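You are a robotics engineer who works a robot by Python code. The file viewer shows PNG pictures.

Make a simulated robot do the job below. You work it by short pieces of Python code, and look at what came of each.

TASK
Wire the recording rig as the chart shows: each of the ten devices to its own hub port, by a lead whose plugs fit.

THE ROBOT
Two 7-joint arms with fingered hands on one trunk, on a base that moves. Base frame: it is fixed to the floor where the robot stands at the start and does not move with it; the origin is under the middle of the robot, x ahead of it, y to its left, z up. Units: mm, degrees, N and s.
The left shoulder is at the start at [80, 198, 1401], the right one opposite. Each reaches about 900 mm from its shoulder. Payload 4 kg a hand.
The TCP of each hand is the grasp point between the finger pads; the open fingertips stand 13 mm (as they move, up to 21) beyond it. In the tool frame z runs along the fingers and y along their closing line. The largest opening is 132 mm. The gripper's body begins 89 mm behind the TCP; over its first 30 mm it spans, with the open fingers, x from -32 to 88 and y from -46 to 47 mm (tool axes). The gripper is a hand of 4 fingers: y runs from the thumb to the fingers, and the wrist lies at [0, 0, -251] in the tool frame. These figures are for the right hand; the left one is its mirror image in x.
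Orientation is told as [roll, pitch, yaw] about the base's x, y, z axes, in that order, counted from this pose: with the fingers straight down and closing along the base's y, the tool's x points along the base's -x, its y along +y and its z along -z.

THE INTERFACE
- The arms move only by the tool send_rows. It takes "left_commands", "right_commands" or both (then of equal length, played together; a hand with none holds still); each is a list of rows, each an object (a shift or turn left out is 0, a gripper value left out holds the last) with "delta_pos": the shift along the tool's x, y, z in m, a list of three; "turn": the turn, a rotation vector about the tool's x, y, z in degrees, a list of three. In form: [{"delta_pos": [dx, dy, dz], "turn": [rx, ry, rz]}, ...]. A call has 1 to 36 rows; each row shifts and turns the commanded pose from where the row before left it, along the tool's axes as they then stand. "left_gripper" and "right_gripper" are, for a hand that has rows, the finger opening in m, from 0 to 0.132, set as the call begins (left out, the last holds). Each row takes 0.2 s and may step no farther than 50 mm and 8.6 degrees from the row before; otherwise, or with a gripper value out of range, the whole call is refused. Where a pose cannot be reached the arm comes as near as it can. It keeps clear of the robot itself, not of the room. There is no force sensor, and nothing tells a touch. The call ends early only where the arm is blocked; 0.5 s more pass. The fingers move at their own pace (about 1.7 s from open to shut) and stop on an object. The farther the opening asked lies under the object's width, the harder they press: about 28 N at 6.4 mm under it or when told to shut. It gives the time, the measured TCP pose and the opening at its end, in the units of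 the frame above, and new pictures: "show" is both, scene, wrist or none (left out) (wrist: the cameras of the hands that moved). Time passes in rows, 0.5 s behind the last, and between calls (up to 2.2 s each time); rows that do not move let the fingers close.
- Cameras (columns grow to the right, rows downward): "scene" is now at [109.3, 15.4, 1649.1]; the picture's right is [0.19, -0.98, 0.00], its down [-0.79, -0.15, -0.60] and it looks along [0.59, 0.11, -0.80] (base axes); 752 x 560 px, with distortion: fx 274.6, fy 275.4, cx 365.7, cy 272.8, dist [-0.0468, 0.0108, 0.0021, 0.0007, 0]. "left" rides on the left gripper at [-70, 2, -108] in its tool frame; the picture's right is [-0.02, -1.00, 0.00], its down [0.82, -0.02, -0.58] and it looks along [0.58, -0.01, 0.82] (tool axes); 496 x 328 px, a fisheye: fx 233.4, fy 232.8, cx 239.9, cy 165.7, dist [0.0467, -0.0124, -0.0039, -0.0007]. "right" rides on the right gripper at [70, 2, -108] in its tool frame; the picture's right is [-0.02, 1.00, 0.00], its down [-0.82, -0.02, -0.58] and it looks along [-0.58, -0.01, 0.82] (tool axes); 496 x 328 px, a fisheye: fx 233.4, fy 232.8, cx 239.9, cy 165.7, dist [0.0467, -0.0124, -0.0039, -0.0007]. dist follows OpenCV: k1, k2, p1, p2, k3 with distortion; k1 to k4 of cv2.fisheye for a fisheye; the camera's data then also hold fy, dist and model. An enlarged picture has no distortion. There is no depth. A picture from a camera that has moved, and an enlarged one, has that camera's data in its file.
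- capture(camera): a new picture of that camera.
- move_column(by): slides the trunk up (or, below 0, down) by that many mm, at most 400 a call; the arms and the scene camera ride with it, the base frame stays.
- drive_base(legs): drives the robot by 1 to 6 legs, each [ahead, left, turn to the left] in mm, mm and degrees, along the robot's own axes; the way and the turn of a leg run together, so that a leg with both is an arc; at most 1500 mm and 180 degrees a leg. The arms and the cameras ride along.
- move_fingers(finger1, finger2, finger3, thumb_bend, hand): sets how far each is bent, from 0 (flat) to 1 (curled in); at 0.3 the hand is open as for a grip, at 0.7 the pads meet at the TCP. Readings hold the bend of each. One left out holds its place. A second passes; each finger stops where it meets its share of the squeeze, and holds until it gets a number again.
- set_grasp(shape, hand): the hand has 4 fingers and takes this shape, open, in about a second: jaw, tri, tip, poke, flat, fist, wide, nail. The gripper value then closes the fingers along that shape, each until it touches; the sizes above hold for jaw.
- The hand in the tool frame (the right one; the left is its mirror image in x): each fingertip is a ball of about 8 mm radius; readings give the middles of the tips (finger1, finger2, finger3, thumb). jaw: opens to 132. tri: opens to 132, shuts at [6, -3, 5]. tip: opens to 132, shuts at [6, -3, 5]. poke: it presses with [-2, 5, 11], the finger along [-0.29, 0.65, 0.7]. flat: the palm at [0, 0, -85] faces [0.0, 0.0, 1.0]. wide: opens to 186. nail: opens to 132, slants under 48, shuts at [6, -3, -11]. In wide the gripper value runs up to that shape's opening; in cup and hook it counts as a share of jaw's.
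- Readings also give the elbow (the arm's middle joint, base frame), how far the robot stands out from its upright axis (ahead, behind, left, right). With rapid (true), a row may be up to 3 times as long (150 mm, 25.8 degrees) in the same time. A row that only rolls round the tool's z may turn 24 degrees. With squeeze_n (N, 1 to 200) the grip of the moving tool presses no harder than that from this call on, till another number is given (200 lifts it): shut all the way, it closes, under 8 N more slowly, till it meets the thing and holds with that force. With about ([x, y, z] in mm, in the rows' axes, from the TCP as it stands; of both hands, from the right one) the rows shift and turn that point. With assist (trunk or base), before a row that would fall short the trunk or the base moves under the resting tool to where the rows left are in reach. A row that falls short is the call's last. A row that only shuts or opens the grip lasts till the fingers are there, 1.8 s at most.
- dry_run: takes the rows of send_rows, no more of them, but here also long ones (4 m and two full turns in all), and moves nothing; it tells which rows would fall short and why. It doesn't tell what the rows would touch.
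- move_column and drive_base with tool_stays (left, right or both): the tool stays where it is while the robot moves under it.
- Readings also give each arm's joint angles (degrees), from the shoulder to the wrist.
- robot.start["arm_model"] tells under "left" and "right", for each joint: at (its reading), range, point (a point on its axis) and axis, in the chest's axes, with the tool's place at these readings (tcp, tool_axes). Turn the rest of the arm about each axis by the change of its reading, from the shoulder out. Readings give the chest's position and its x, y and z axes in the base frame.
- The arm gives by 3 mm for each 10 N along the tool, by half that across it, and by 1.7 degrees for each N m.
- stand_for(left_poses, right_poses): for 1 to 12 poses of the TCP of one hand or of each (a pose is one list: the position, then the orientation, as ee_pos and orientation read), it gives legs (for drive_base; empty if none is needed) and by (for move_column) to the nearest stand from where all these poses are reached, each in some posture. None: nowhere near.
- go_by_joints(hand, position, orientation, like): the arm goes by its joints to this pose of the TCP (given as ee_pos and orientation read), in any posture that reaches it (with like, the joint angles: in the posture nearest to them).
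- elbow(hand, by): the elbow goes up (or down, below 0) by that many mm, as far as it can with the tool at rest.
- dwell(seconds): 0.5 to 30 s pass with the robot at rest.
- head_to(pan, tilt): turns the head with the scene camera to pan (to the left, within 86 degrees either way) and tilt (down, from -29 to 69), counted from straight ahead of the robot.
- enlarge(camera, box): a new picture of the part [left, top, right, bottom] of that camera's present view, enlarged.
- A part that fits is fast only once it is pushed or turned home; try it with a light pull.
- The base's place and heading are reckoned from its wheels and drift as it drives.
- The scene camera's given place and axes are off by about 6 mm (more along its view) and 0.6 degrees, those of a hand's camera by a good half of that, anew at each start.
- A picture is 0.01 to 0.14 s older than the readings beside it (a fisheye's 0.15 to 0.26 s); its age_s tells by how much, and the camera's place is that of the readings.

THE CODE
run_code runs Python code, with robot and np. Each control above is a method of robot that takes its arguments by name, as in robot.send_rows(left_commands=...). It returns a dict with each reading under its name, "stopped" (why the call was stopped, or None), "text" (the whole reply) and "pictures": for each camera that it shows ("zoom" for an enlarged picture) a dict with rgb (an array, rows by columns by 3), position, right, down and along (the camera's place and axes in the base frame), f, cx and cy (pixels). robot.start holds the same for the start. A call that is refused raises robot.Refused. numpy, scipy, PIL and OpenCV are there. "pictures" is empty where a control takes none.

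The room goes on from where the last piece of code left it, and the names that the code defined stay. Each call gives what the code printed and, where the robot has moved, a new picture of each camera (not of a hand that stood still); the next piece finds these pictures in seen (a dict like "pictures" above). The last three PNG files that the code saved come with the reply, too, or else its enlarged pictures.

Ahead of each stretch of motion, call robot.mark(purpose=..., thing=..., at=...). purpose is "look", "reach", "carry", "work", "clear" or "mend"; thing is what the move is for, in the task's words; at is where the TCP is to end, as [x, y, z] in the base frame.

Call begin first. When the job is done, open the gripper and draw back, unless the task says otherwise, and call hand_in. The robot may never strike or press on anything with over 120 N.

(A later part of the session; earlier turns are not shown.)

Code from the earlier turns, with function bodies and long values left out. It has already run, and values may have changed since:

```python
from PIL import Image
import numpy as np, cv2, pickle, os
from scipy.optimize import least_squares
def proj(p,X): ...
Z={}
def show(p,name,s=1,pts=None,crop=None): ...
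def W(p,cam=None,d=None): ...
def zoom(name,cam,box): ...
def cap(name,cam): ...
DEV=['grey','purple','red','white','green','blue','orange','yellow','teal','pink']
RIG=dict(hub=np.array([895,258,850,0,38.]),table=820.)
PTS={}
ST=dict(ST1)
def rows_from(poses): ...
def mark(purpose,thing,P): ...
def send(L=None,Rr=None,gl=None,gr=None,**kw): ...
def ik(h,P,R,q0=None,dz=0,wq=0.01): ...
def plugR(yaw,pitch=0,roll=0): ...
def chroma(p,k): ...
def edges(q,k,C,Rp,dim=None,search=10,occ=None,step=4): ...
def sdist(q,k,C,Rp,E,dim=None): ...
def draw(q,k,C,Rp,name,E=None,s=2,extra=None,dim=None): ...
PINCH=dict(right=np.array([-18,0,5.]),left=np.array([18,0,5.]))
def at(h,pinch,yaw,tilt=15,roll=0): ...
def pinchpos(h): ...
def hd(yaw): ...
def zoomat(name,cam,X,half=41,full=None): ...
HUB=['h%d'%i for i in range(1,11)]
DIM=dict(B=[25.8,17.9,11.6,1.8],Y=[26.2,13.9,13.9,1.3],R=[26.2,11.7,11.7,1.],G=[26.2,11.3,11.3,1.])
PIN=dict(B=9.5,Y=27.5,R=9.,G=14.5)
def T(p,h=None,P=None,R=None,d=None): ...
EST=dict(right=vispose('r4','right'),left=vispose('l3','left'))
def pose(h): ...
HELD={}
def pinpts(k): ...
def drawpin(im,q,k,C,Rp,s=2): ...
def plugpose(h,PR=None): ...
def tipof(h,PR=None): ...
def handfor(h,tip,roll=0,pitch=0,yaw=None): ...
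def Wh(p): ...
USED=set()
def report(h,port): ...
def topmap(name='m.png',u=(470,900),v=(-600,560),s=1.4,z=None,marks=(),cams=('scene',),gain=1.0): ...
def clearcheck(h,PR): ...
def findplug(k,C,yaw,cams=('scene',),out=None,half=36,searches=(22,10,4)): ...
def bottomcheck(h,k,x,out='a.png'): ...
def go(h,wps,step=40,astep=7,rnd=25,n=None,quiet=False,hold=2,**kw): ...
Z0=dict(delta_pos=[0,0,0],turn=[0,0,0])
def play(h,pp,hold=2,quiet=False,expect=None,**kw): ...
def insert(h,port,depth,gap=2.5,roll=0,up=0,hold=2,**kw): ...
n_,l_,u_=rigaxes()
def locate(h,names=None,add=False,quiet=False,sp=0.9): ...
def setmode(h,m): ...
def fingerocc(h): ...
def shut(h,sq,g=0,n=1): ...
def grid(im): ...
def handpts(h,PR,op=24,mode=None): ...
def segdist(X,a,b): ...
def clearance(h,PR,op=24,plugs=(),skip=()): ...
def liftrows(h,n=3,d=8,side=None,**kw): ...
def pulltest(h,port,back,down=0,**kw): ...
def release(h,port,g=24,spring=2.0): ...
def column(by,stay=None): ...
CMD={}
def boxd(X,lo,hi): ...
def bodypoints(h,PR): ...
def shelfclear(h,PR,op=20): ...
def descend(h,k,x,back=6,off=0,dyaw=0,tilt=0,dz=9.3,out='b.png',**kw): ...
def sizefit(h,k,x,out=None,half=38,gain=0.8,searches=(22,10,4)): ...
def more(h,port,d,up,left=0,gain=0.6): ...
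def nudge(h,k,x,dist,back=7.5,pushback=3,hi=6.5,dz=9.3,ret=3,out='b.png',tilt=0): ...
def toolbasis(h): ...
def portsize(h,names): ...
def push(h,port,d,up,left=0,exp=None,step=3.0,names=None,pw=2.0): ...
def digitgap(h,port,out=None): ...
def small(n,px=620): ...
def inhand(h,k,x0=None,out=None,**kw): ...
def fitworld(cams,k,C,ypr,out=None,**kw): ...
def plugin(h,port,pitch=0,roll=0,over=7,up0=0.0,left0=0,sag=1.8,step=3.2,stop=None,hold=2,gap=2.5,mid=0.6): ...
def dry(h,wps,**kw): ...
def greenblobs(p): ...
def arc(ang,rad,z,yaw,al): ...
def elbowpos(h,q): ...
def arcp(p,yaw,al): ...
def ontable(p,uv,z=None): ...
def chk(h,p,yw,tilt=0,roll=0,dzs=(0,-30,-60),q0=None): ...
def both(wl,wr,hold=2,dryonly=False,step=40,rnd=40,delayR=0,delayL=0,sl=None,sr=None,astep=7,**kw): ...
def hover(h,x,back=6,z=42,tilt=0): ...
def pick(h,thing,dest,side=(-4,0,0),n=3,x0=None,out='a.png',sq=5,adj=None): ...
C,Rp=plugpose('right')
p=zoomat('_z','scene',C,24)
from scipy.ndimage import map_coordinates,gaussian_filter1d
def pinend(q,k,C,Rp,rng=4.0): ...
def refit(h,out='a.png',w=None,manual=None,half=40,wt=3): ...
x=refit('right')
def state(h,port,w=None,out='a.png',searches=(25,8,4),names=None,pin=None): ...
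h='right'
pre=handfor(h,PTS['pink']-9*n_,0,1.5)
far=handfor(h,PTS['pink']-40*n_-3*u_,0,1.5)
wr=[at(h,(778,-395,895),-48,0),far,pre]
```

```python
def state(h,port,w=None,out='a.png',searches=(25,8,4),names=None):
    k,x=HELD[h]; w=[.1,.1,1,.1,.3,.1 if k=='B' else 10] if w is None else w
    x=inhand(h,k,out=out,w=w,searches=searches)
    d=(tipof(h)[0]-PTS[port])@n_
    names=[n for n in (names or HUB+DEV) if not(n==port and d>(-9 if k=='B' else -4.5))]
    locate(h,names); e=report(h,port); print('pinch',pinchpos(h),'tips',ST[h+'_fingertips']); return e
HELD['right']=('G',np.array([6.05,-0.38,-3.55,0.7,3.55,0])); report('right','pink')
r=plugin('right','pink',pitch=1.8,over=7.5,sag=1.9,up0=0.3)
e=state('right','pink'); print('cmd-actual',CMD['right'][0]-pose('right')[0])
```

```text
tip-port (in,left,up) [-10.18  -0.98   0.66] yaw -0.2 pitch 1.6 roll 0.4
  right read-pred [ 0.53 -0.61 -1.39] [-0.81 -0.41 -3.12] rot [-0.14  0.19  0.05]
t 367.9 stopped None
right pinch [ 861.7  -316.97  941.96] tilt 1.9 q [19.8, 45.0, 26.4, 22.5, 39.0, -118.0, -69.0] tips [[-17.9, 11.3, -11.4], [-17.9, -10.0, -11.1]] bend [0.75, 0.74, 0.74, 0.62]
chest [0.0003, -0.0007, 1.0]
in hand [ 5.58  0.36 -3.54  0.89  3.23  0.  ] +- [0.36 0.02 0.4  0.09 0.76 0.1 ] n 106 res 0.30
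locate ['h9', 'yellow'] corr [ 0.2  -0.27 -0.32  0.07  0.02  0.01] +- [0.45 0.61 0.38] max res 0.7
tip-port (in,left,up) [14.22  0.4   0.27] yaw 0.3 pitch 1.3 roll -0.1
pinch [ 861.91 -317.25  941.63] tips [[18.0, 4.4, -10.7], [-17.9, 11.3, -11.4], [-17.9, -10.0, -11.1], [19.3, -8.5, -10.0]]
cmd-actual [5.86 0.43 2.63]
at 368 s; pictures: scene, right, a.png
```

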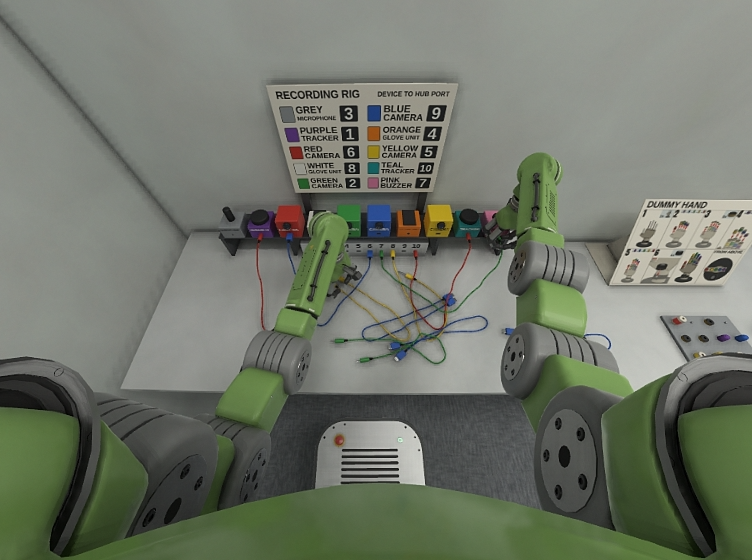

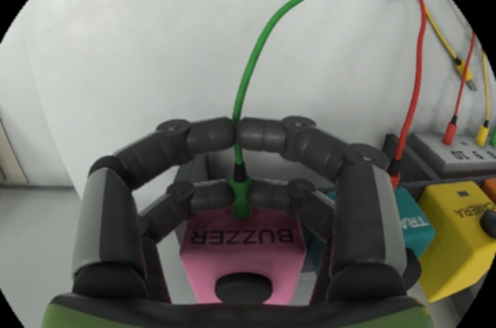

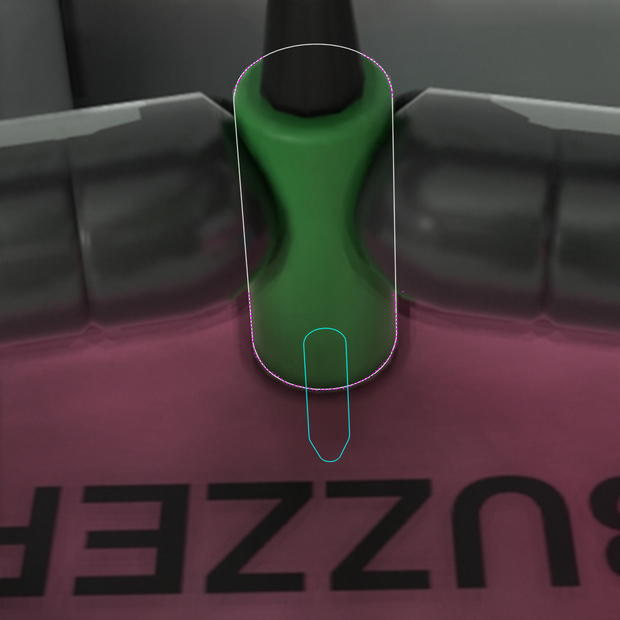

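```python
g0=digitgap('right','pink')
e=pulltest('right','pink',back=8.9,down=2.4); g1=digitgap('right','pink')
```

```text
edge 5.30 print 15.55 gap 10.25
  right read-pred [0.39 0.96 0.25] [-0.34  1.17 -0.82] rot [ 0.01 -0.42 -0.27]
chest [0.004, -0.0005, 1.0]
in hand [ 5.98  0.03 -3.39  0.24  2.58 -0.  ] +- [0.38 0.02 0.42 0.11 0.77 0.1 ] n 101 res 0.24
locate ['h9', 'yellow'] corr [-0.4   0.27 -0.21  0.   -0.01  0.  ] +- [0.45 0.6  0.37] max res 0.1
tip-port (in,left,up) [13.86  0.27  0.16] yaw -0.7 pitch 1.0 roll -0.1
pinch [ 861.13 -316.59  941.44] tips [[18.0, 4.4, -10.7], [-18.3, 9.6, -10.7], [-18.2, -10.7, -10.9], [19.3, -8.5, -10.0]]
edge 4.90 print 15.20 gap 10.30
at 369 s; pictures: scene, a.png
```

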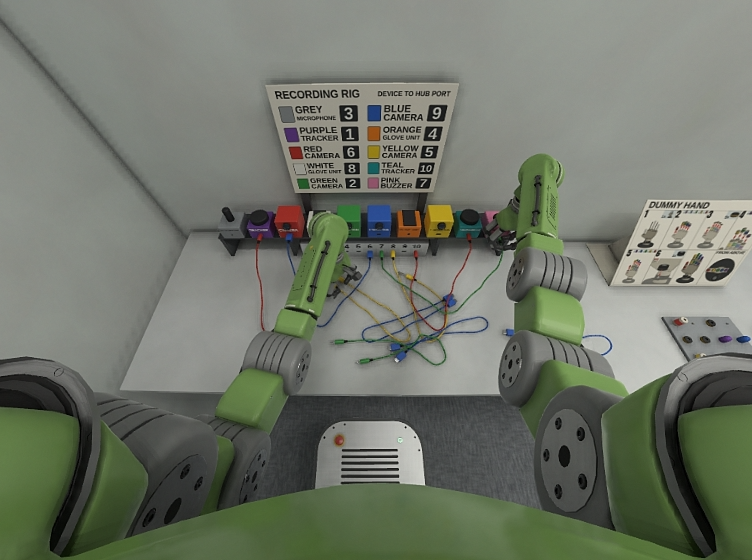

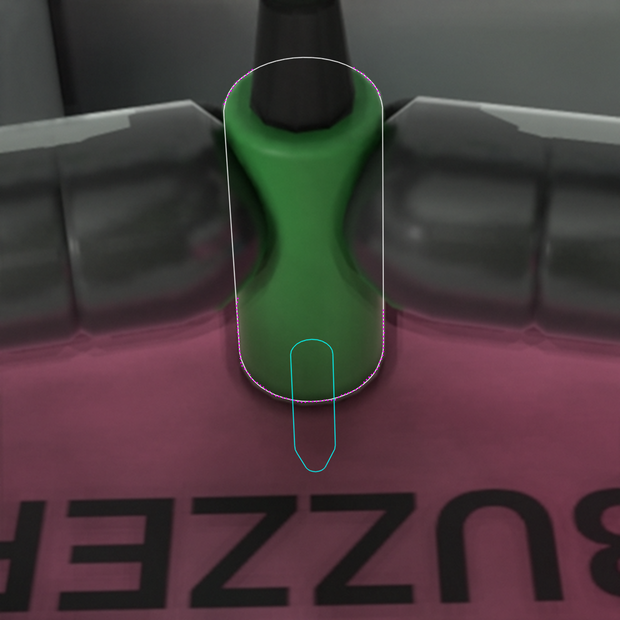

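```python
topmap('m.png',u=(500,860),v=(-300,150),s=3.2)
p=zoomat('_z','scene',np.array([705,-150,825.]),20); show(p,'a.png',1.5)
p=zoomat('_z','scene',np.array([610,-110,825.]),24); show(p,'b.png',1.5)
```

```text
at 369 s; pictures: m.png, a.png, b.png
```

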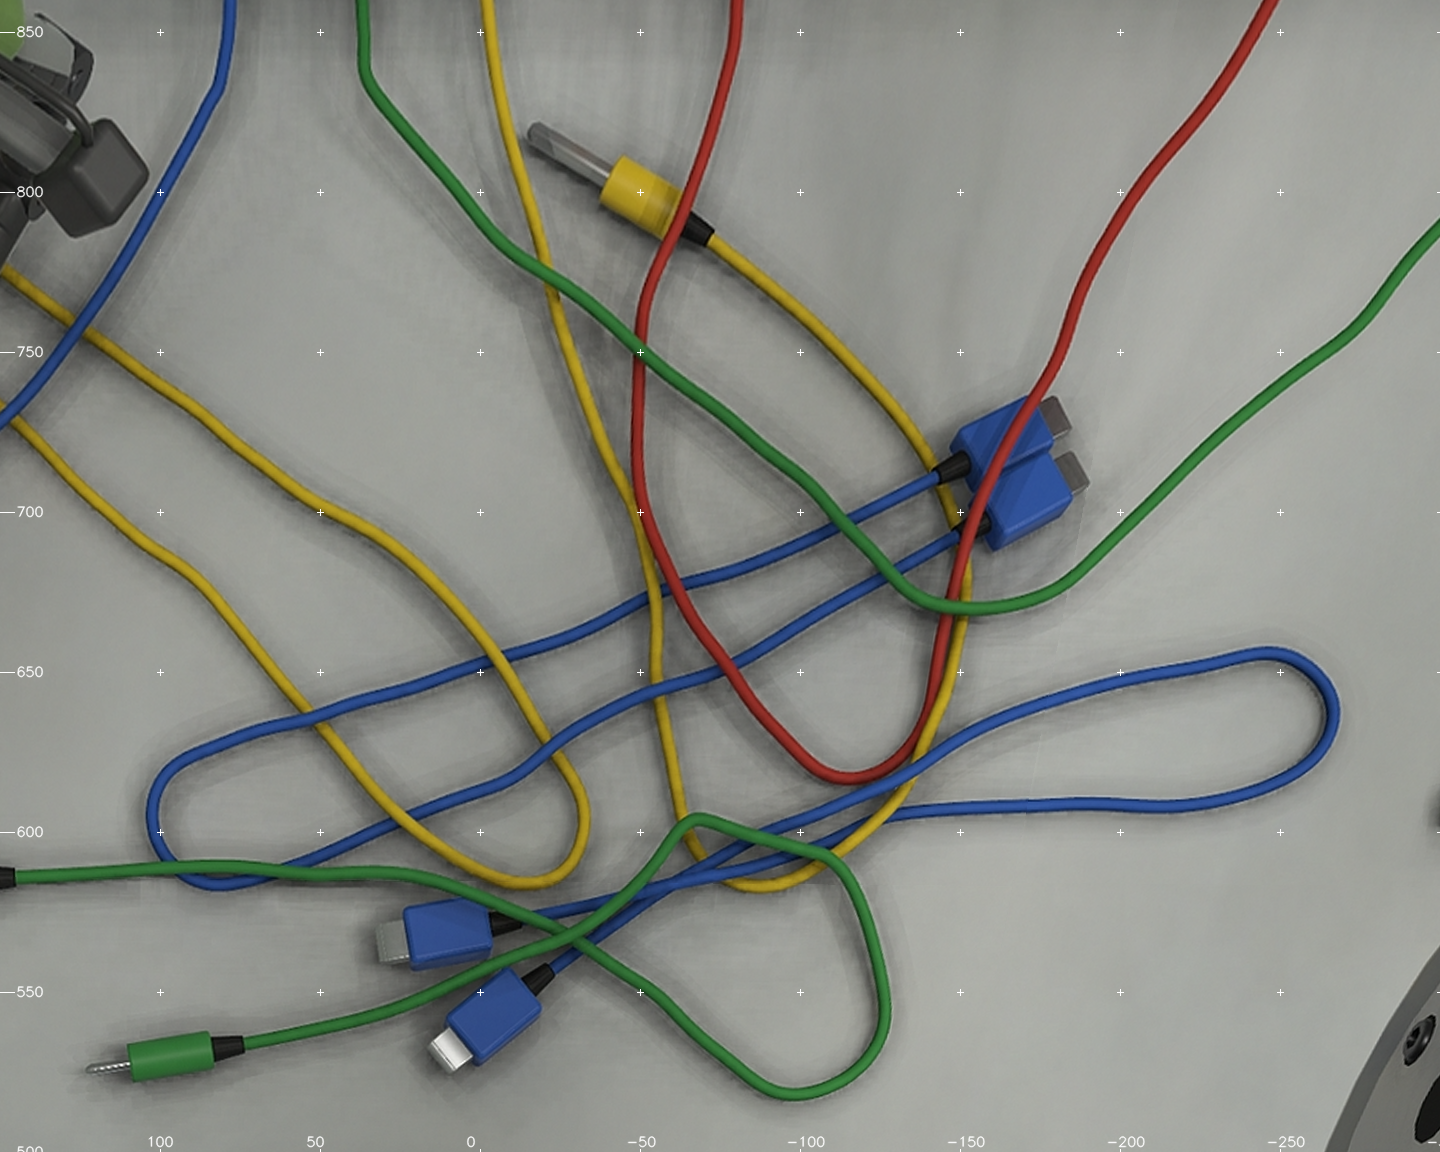

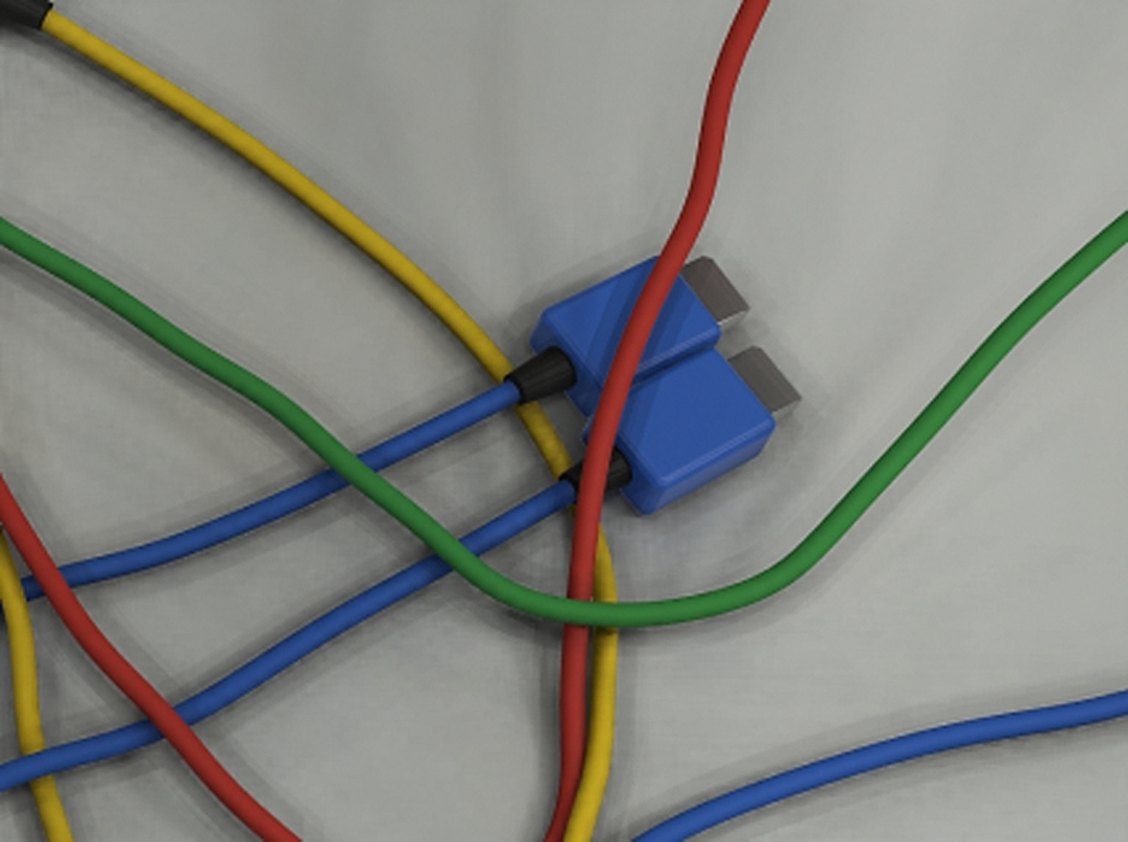

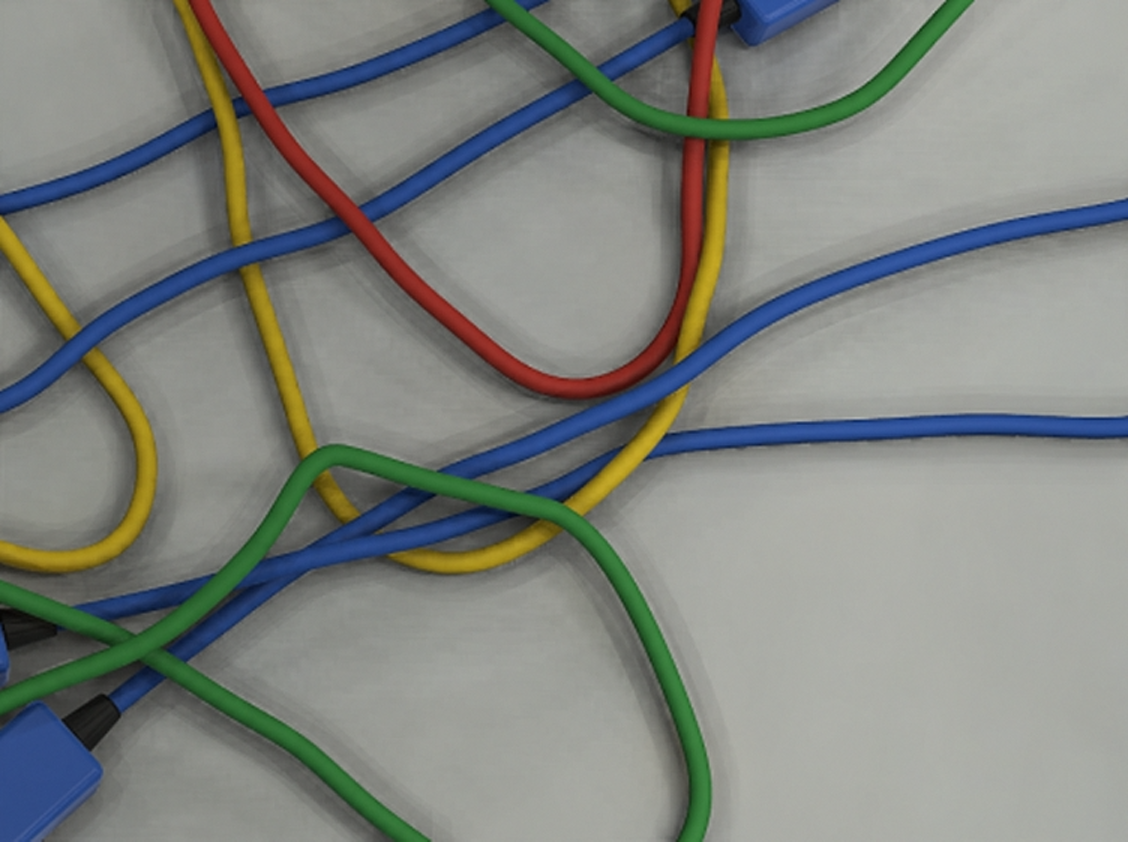

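```python
p0=release('right','pink',g=22)
wr=[at('right',p0+[-14,0,20],-1,0),at('right',p0+[-50,8,22],-12,0),at('right',(752,-268,915),-42,0),at('right',(731,-246,866),-50,0)]
mark('reach','slack of the green lead, to lay it aside',wr[-1][0])
r=go('right',wr,step=28,rnd=20,hold=3)
topmap('m.png',u=(640,800),v=(-320,-130),s=5,cams=('right',),gain=1.2); topmap('m2.png',u=(640,800),v=(-320,-130),s=5)
print(USED)
```

```text
t 370.0 w 22.7 [[17.7, 18.4, -10.4], [-18.4, 18.8, -11.1], [-18.1, -19.1, -11.6], [19.0, -19.1, -10.7]]
  right read-pred [ 3.34 -1.59 -0.6 ] [ 2.4   0.57 -1.11] rot [-0.2   0.11  0.11]
t 372.8 stopped None
right pinch [ 733.78 -246.42  865.21] tilt 0.2 q [15.4, -7.4, 62.0, 43.2, 41.2, -120.8, -14.3] tips [[-18.4, 18.8, -11.1], [-18.1, -19.1, -11.6]] bend [0.69, 0.69, 0.69, 0.53]
{'red', 'pink', 'h7', 'h1', 'purple', 'h10', 'h8', 'teal', 'h6'}
at 373 s; pictures: scene, right, m.png, m2.png
```

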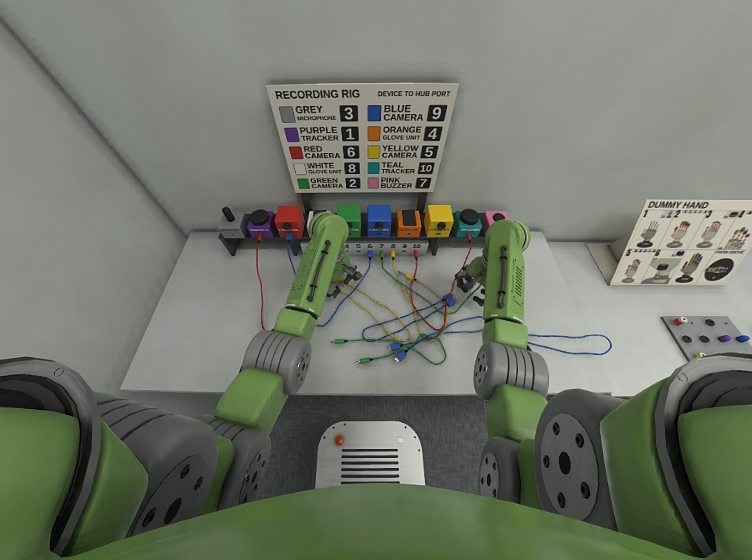

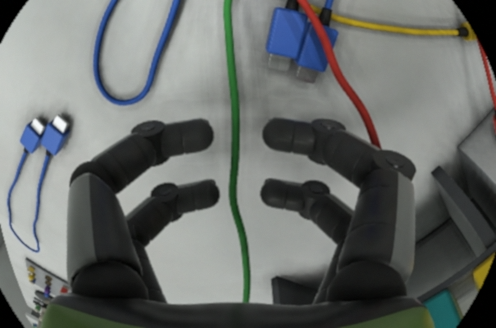

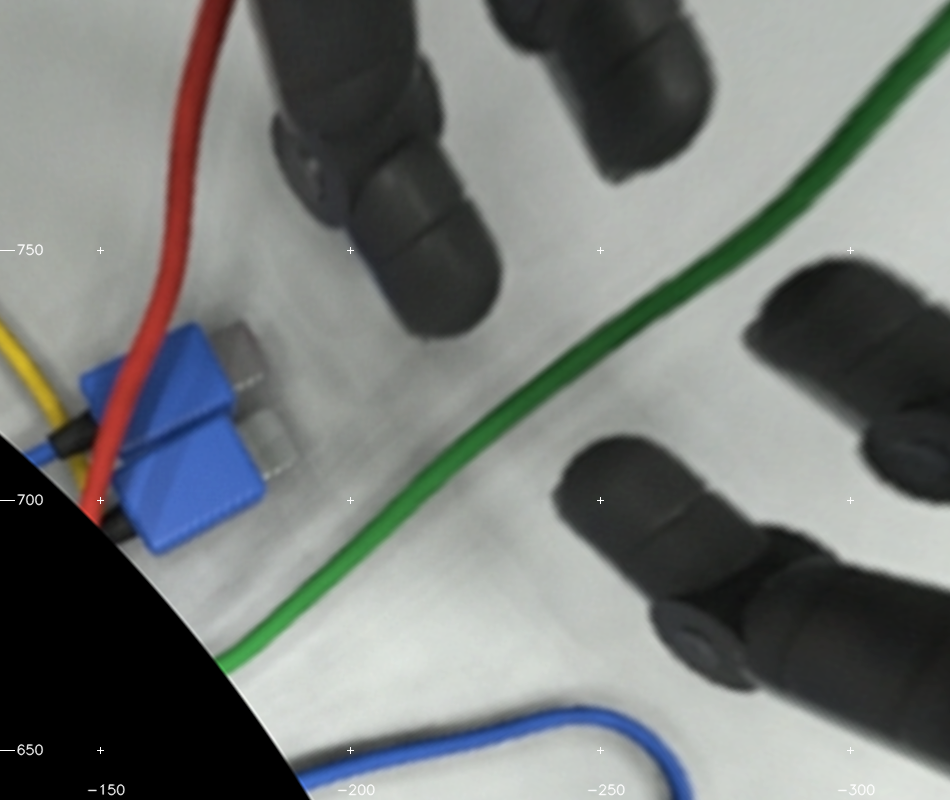

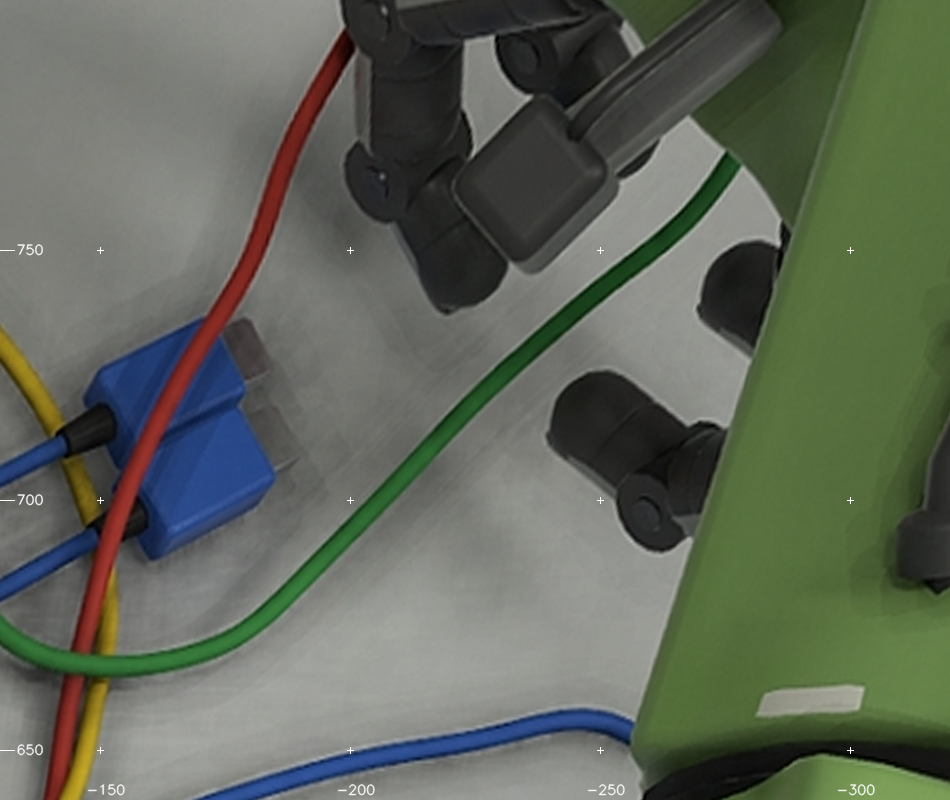

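```python
def cordtrace(k,C,yaw,ss,cams,lat=14,zr=(1,60),quiet=False):
    "3D points of a cord of kind k in cross sections at ss along the heading"
    C=np.r_[C[:2],RIG['table']]; f=hd(yaw); l=hd(yaw+90); qs=[]
    for c in cams:
        if c=='scene': q=W(zoomat('_c','scene',C+np.mean(ss)*f+[0,0,15],30))
        else: q=Wh(cap('_f'+c,c))
        ch=chroma(q,k).astype(np.float32); ch=np.clip(ch,0,None); qs.append((q,cv2.GaussianBlur(ch/np.percentile(ch,99.7),(0,0),2.0 if c=='scene' else 1.3)))
    L,Zz=np.meshgrid(np.arange(-lat,lat,.25),np.arange(*zr,.25)); out=[]
    for s in ss:
        X=(C+s*f)+L.reshape(-1,1)*l+Zz.reshape(-1,1)*np.array([0,0,1.]); sc=np.ones(len(X))
        for q,ch in qs:
            uv=proj(q,X); sc*=map_coordinates(ch,[uv[:,1],uv[:,0]],order=1)
        m=sc>0.7*sc.max(); p=(X[m]*sc[m,None]).sum(0)/sc[m].sum(); out.append(p)
        if not quiet: print(s,p,'lat %.1f h %.1f sc %.2f sd'%((p-C)@l,p[2]-C[2],sc.max()),X[m].std(0))
    return np.array(out)
pts=cordtrace('G',[731,-246],-50,[-70,-55,-36,-20,0,15],['right','scene'])
```

```text
-70 [ 684.58 -193.58  843.56] lat -1.9 h 23.2 sc 1.15 sd [0.38 0.32 7.34]
-55 [ 695.17 -204.27  848.49] lat -0.6 h 28.2 sc 0.92 sd [0.41 0.34 7.65]
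-36 [ 708.15 -218.18  854.98] lat 0.4 h 34.7 sc 0.58 sd [0.46 0.39 8.02]
-20 [ 717.76 -231.    866.36] lat -0.5 h 46.0 sc 0.42 sd [0.63 0.53 7.85]
0 [ 729.83 -246.99  873.66] lat -1.5 h 53.3 sc 0.44 sd [0.41 0.35 4.29]
15 [ 740.88 -257.29  874.78] lat 0.3 h 54.5 sc 0.23 sd [0.89 0.75 3.16]
at 373 s; pictures: 1914_zoom.png
```

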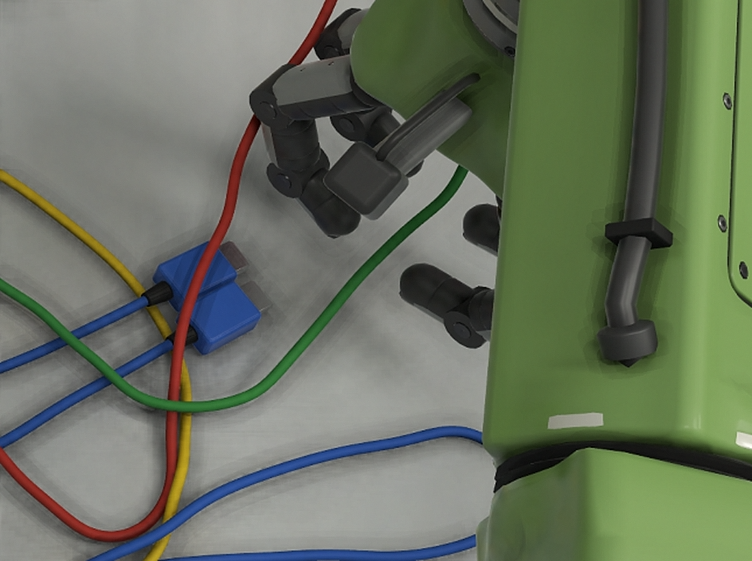

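```python
def cordwidth(h,k,X,d,half=22):
    "angular width of a cord near X (direction d), and the ray to its middle"
    q=Wh(zoomat('_cw',h,X,half,Wh(cap('_f'+h,h)))); ch=chroma(q,k); v=X-q['position']; D=np.linalg.norm(v); l=np.cross(v/D,d); l/=np.linalg.norm(l)
    t=np.arange(-9,9,0.03); ws=[];cs=[]
    for s in np.linspace(-3,3,7):
        uv=proj(q,X+s*d+t[:,None]*l); p=map_coordinates(ch,[uv[:,1],uv[:,0]],order=1); i=int(np.argmax(p)); bg=np.percentile(p,20); m=p>bg+0.33*(p[i]-bg)
        a=i
        while a>0 and m[a]: a-=1
        b=i
        while b<len(t)-1 and m[b]: b+=1
        ws.append(t[b]-t[a]); cs.append((t[a]+t[b])/2)
    return np.mean(ws),np.mean(cs),D
Tz=RIG['table']
print('blue on table',cordwidth('right','B',np.array([650,-210,Tz+2]),hd(-78)))
print('yellow on table',cordwidth('right','Y',np.array([752,-117,Tz+2]),hd(45)))
for p,d in zip(pts[:5],np.diff(pts,axis=0)):
    d=hd(-50)+[0,0,0.4]; w,c,D=cordwidth('right','G',p,d/np.linalg.norm(d)); print(p,'w %.2f c %.2f D %.1f'%(w,c,D))
for s,hh in((-55,20),(-36,25),(-20,30),(0,38)):
    p=np.r_[np.array([731,-246])+s*hd(-50)[:2],Tz+hh]; d=hd(-50)+[0,0,0.4]; w,c,D=cordwidth('right','G',p,d/np.linalg.norm(d)); print(p,'w %.2f c %.2f D %.1f'%(w,c,D))
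print(Wh(Z['_fright'])['position'])
```

```text
blue on table (np.float64(3.93428571428563), np.float64(0.7971428571426483), np.float64(145.4265430360406))
yellow on table (np.float64(3.955714285714201), np.float64(-3.1778571428572673), np.float64(167.97290617952217))
[ 684.58 -193.58  843.56] w 4.03 c -0.26 D 118.7
[ 695.17 -204.27  848.49] w 4.14 c -0.12 D 116.8
[ 708.15 -218.18  854.98] w 4.22 c 0.00 D 117.2
[ 717.76 -231.    866.36] w 4.05 c -0.20 D 115.4
[ 729.83 -246.99  873.66] w 4.19 c 0.07 D 122.6
[ 695.65 -203.87  840.31] w 4.39 c 1.01 D 124.7
[ 707.86 -218.42  845.31] w 4.53 c -0.08 D 126.1
[ 718.14 -230.68  850.31] w 4.58 c 0.34 D 128.9
[ 731.   -246.    858.31] w 4.62 c 2.19 D 133.9
[ 679.12 -177.5   961.04]
at 373 s; pictures: 1932_zoom.png, 1934_zoom.png, 1936_zoom.png
```

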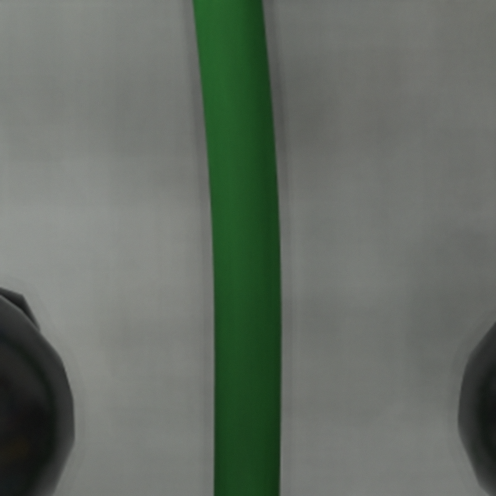

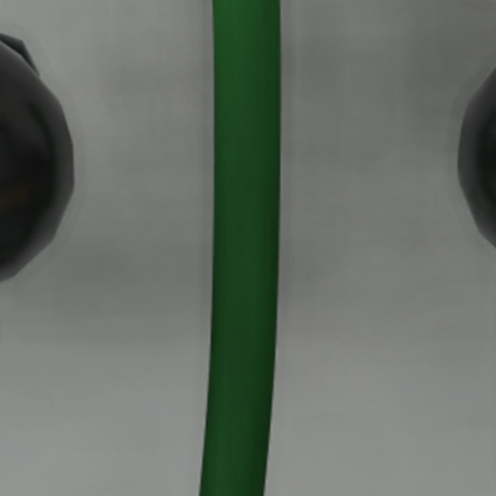

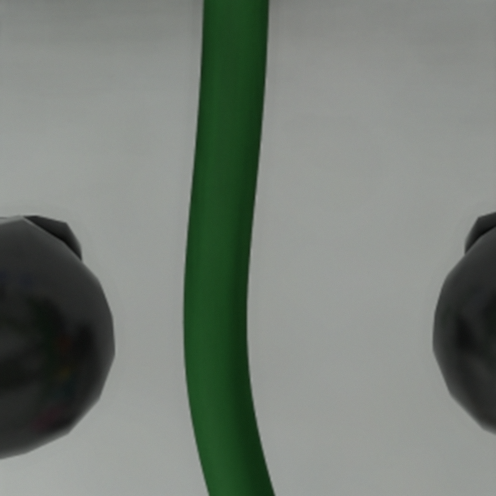

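```python
def closeon(h,adj,sq=8,n=6):
    P,R=pose(h); rows=rows_from([(P,R),(P+np.array(adj,float),R)])+[Z0]*n
    r=send(L=rows,gl=0,squeeze_n=sq) if h=='left' else send(Rr=rows,gr=0,squeeze_n=sq); EST[h]=(P+np.array(adj,float),R)
    print('w',r[h+'_grip_width'],r[h+'_fingertips']); return r
r=closeon('right',[-1,-1,3])
p=zoom('_z','right',[170,70,310,240]); show(p,'a.png',1.2)
```

```text
w 0.0 [[17.9, 5.5, -9.2], [-17.6, 4.7, -9.8], [-18.0, -6.0, -10.4], [18.9, -7.6, -9.0]]
at 375 s; pictures: scene, right, a.png
```

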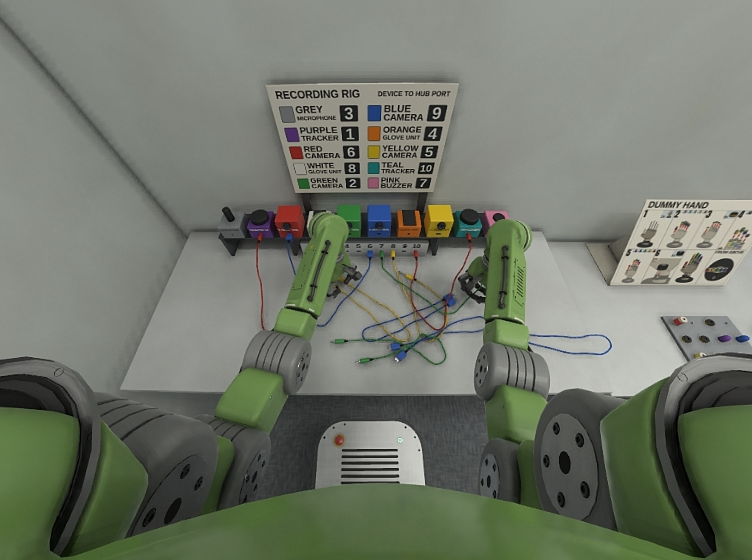

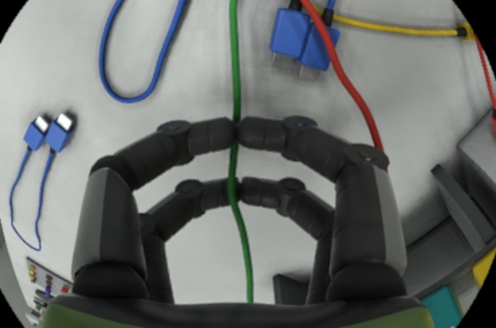

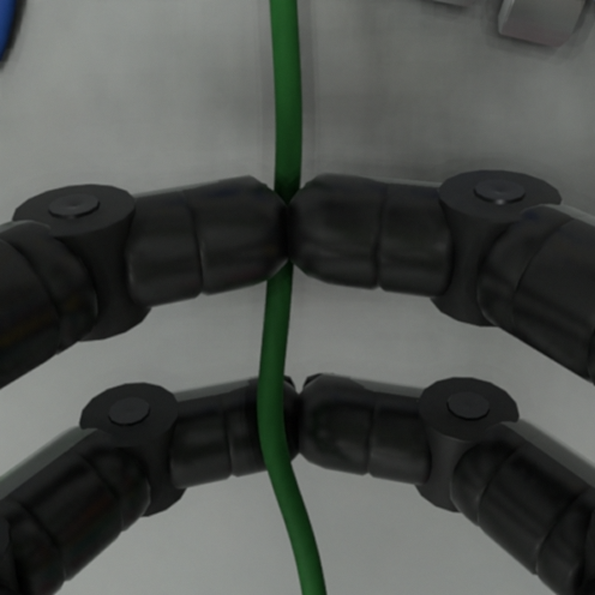

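```python
wr=[at('right',(752,-285,884),-64,0),at('right',(778,-320,880),-79,0),at('right',(778,-322,850),-80,0)]
mark('carry','slack of the green lead, laid aside',wr[-1][0])
r=go('right',wr,step=22,rnd=20,hold=3)
topmap('m.png',u=(560,880),v=(-400,100),s=2.6)
```

```text
right read-pred [-1.28 -1.35  1.1 ] [-4.28  1.34 -0.02] rot [-0.18 -0.03  0.23]
t 376.8 stopped None
right pinch [ 776.55 -321.95  850.35] tilt 0.2 q [21.7, 14.8, 47.6, 27.9, 35.2, -109.5, 3.3] tips [[-17.6, 4.7, -9.8], [-18.0, -6.0, -10.4]] bend [0.75, 0.75, 0.75, 0.62]
at 377 s; pictures: scene, right, m.png
```

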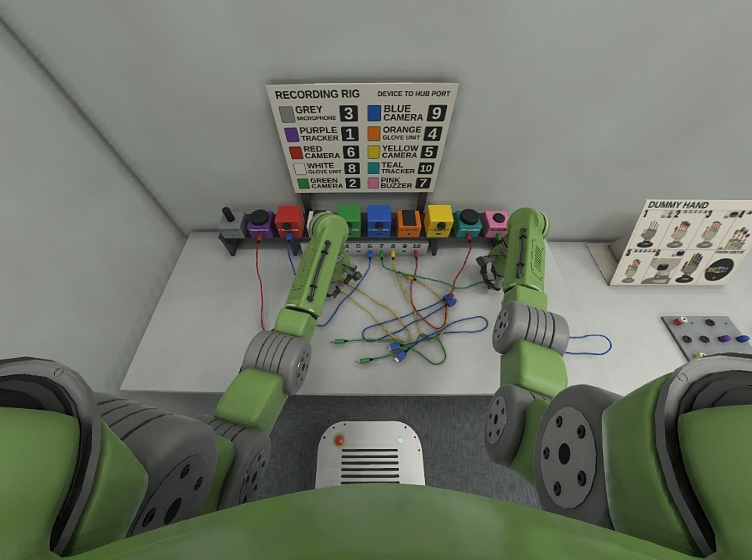

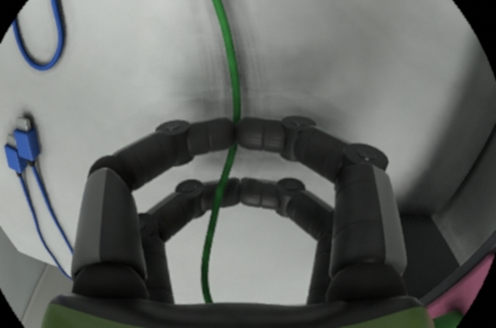

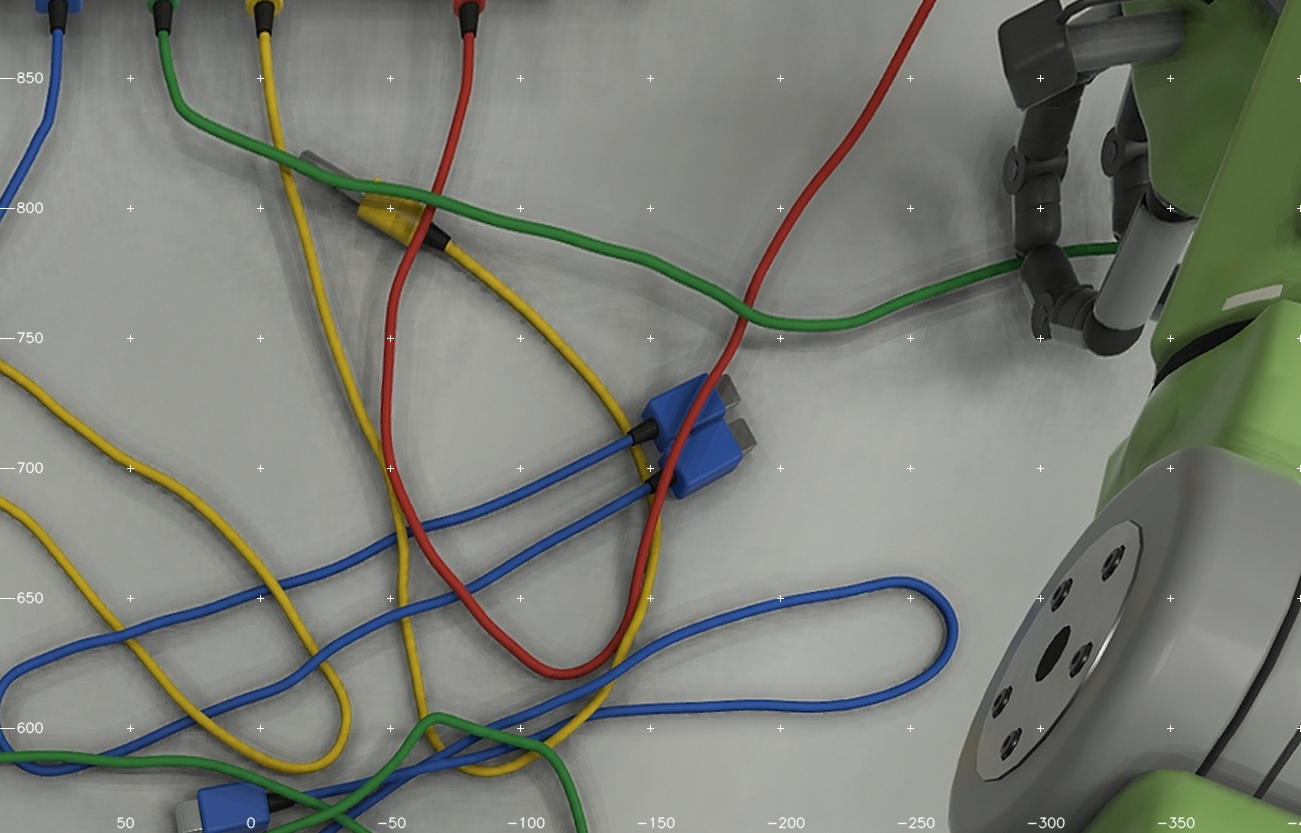

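```python
r=go('right',[at('right',(783,-334,838),-82,0)],step=12,hold=0,quiet=True)
mark('clear','slack of the green lead',[770,-320,900])
r=shut('right',24,g=22)
RG=np.array([634,-91,Tz+2.5])
wr=[at('right',(778,-330,885),-80,0),at('right',(735,-290,915),-55,-3),at('right',(655,-140,905),20,-20),at('right',(RG[0],RG[1],Tz+42),43,-25)]
pp=dry('right',wr,step=36,rnd=30)
for P,R in pp[::3]:
    q,e=ik('right',P,R); print(P+R@PINCH['right'],np.round(q),round(e,1))
```

```text
right read-pred [ 0.48 -1.27  0.5 ] [-1.    0.93 -1.09] rot [-0.16  0.17 -0.17]
t 379.3 w 22.0 [[18.3, 18.9, -10.5], [-17.3, 18.6, -11.3], [-17.9, -19.0, -10.9], [18.0, -19.4, -10.9]]
21 rows
every row is in reach
right fingertips at the last pose, as now bent (base frame): [[605.0, 15.0, 879.0], [624.0, 42.0, 864.0], [655.0, 19.0, 863.0], [636.0, -7.0, 879.0]]
[ 782.86 -334.06  837.9 ] [  22.   21.   41.   25.   33. -105.    3.] 0.0
[ 764.1  -317.33  894.78] [  22.   10.   57.   29.   41. -120.    1.] 0.0
[ 732.08 -283.37  914.3 ] [  21.   -2.   68.   34.   49. -131.  -11.] 0.0
[ 713.13 -244.4   911.99] [  16.   -6.   72.   33.   53. -139.  -22.] 0.0
[ 692.3  -203.93  909.2 ] [  11.  -10.   76.   32.   56. -146.  -32.] 0.0
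[ 669.01 -162.79  906.44] [   4.  -15.   80.   32.   57. -152.  -41.] 0.0
[ 647.2  -120.75  888.41] [  -4.  -18.   78.   36.   56. -155.  -51.] 0.0
[634.   -91.   862.31] [ -12.  -17.   69.   43.   52. -155.  -59.] 0.0
at 379 s; pictures: scene, right
```

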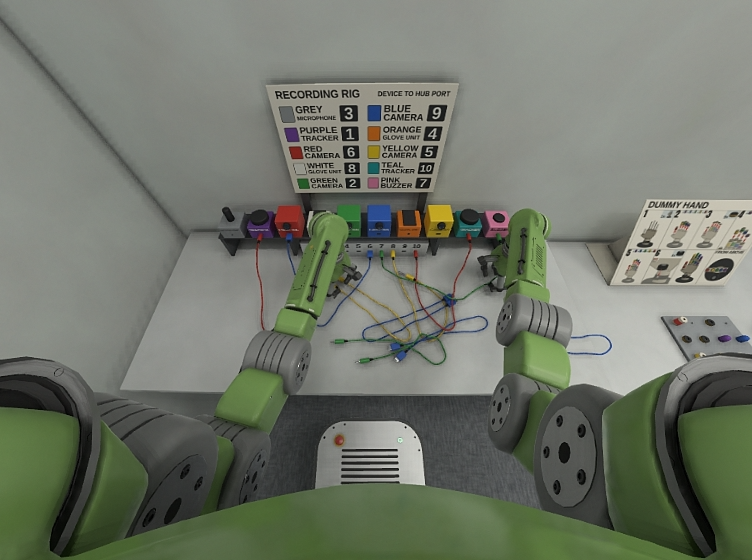

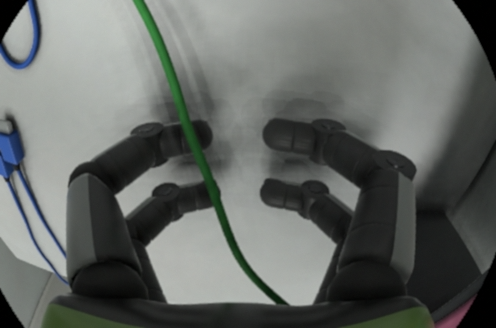

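```python
topmap('m.png',u=(560,880),v=(-400,100),s=2.6); show(Wh(cap('_fright','right')),'r.png',2)
```

```text
at 379 s; pictures: m.png, r.png
```

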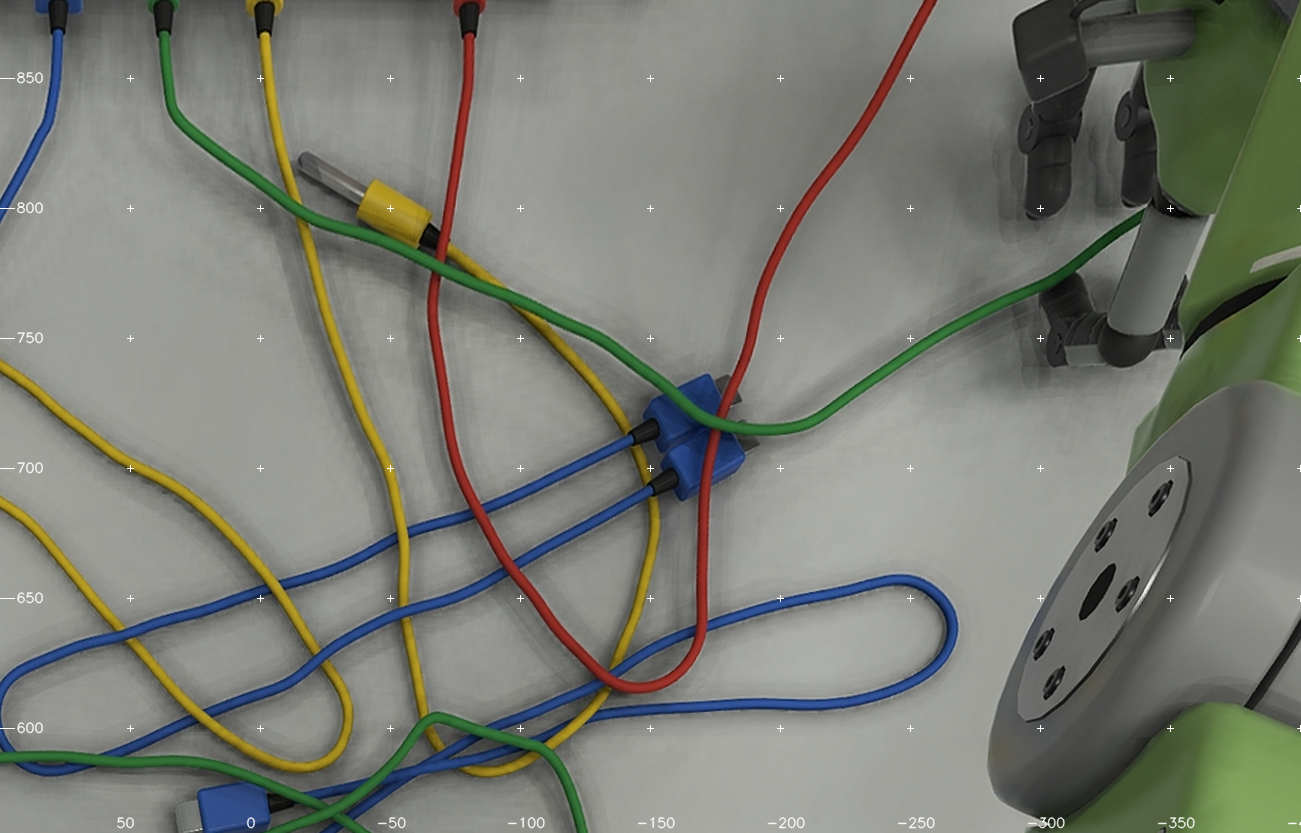

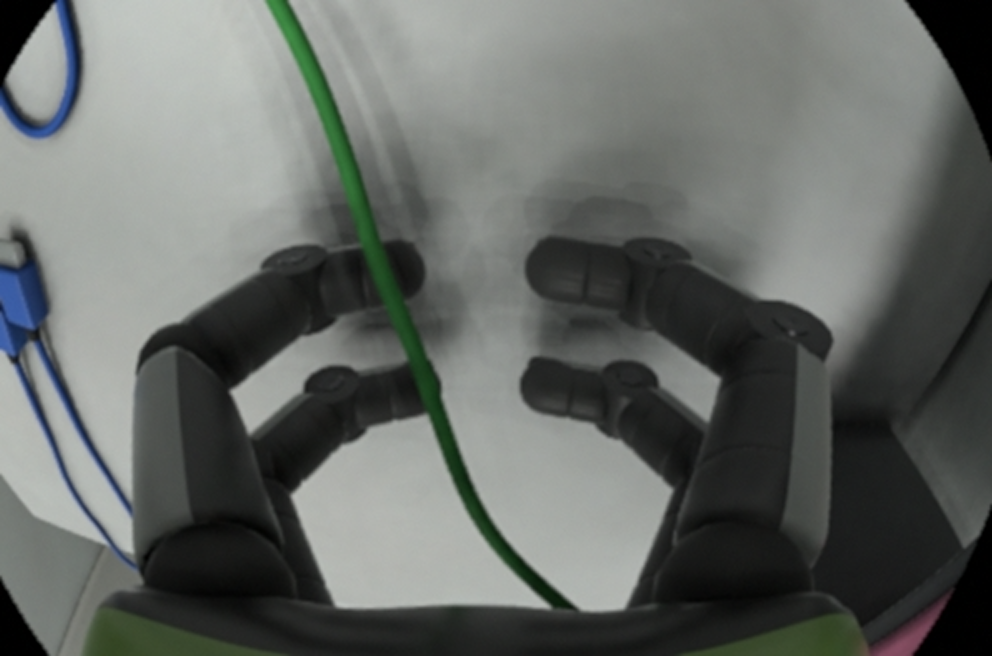

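```python
Y1R=np.array([789.9,173.5,827.26,55.2,0,0])
mark('clear','slack of the green lead',[700,-250,935])
wr=[at('right',(765,-334,842),-82,0),at('right',(745,-325,900),-72,0),at('right',(690,-255,935),-10,0)]
wl=[hover('left',Y1R,back=5,z=38)]
r=both(wl,wr,delayR=2,delayL=6,sl=15,sr=25,hold=3,gr=70)
topmap('m.png',u=(560,880),v=(-400,100),s=2.6)
Y1R=sizefit('left','Y',Y1R,out='b.png')
```

```text
rows 10 16
  left read-pred [-1.26  0.87 -0.11] [-1.84  1.64  0.36] rot [ 0.    0.03 -0.02]
  right read-pred [ 0.54 -0.44  0.6 ] [-1.83 -0.07 -0.89] rot [ 0.39 -0.04 -0.01]
t 384.3 stopped None
left pinch [786.17 170.11 858.38] tilt 0.0 q [-14.6, 10.0, 46.2, 39.2, 39.3, -117.1, 19.2] tips [[17.3, 20.0, -11.1], [18.7, -18.9, -11.0]] bend [0.69, 0.68, 0.69, 0.53]
right pinch [ 689.53 -255.26  934.89] tilt 0.4 q [20.4, -19.4, 74.2, 54.5, 54.8, -140.6, -46.0] tips [[-18.5, 42.8, 3.6], [-18.6, -43.0, 4.1]] bend [0.49, 0.49, 0.49, 0.46]
plug [790.91 171.93 826.37  55.17   0.     0.  ] n [213] res 0.39
height corr 0.71
plug [790.83 171.89 827.26  55.19   0.     0.  ] n [213] res 0.35
at 384 s; pictures: scene, right, left, m.png, b.png
```

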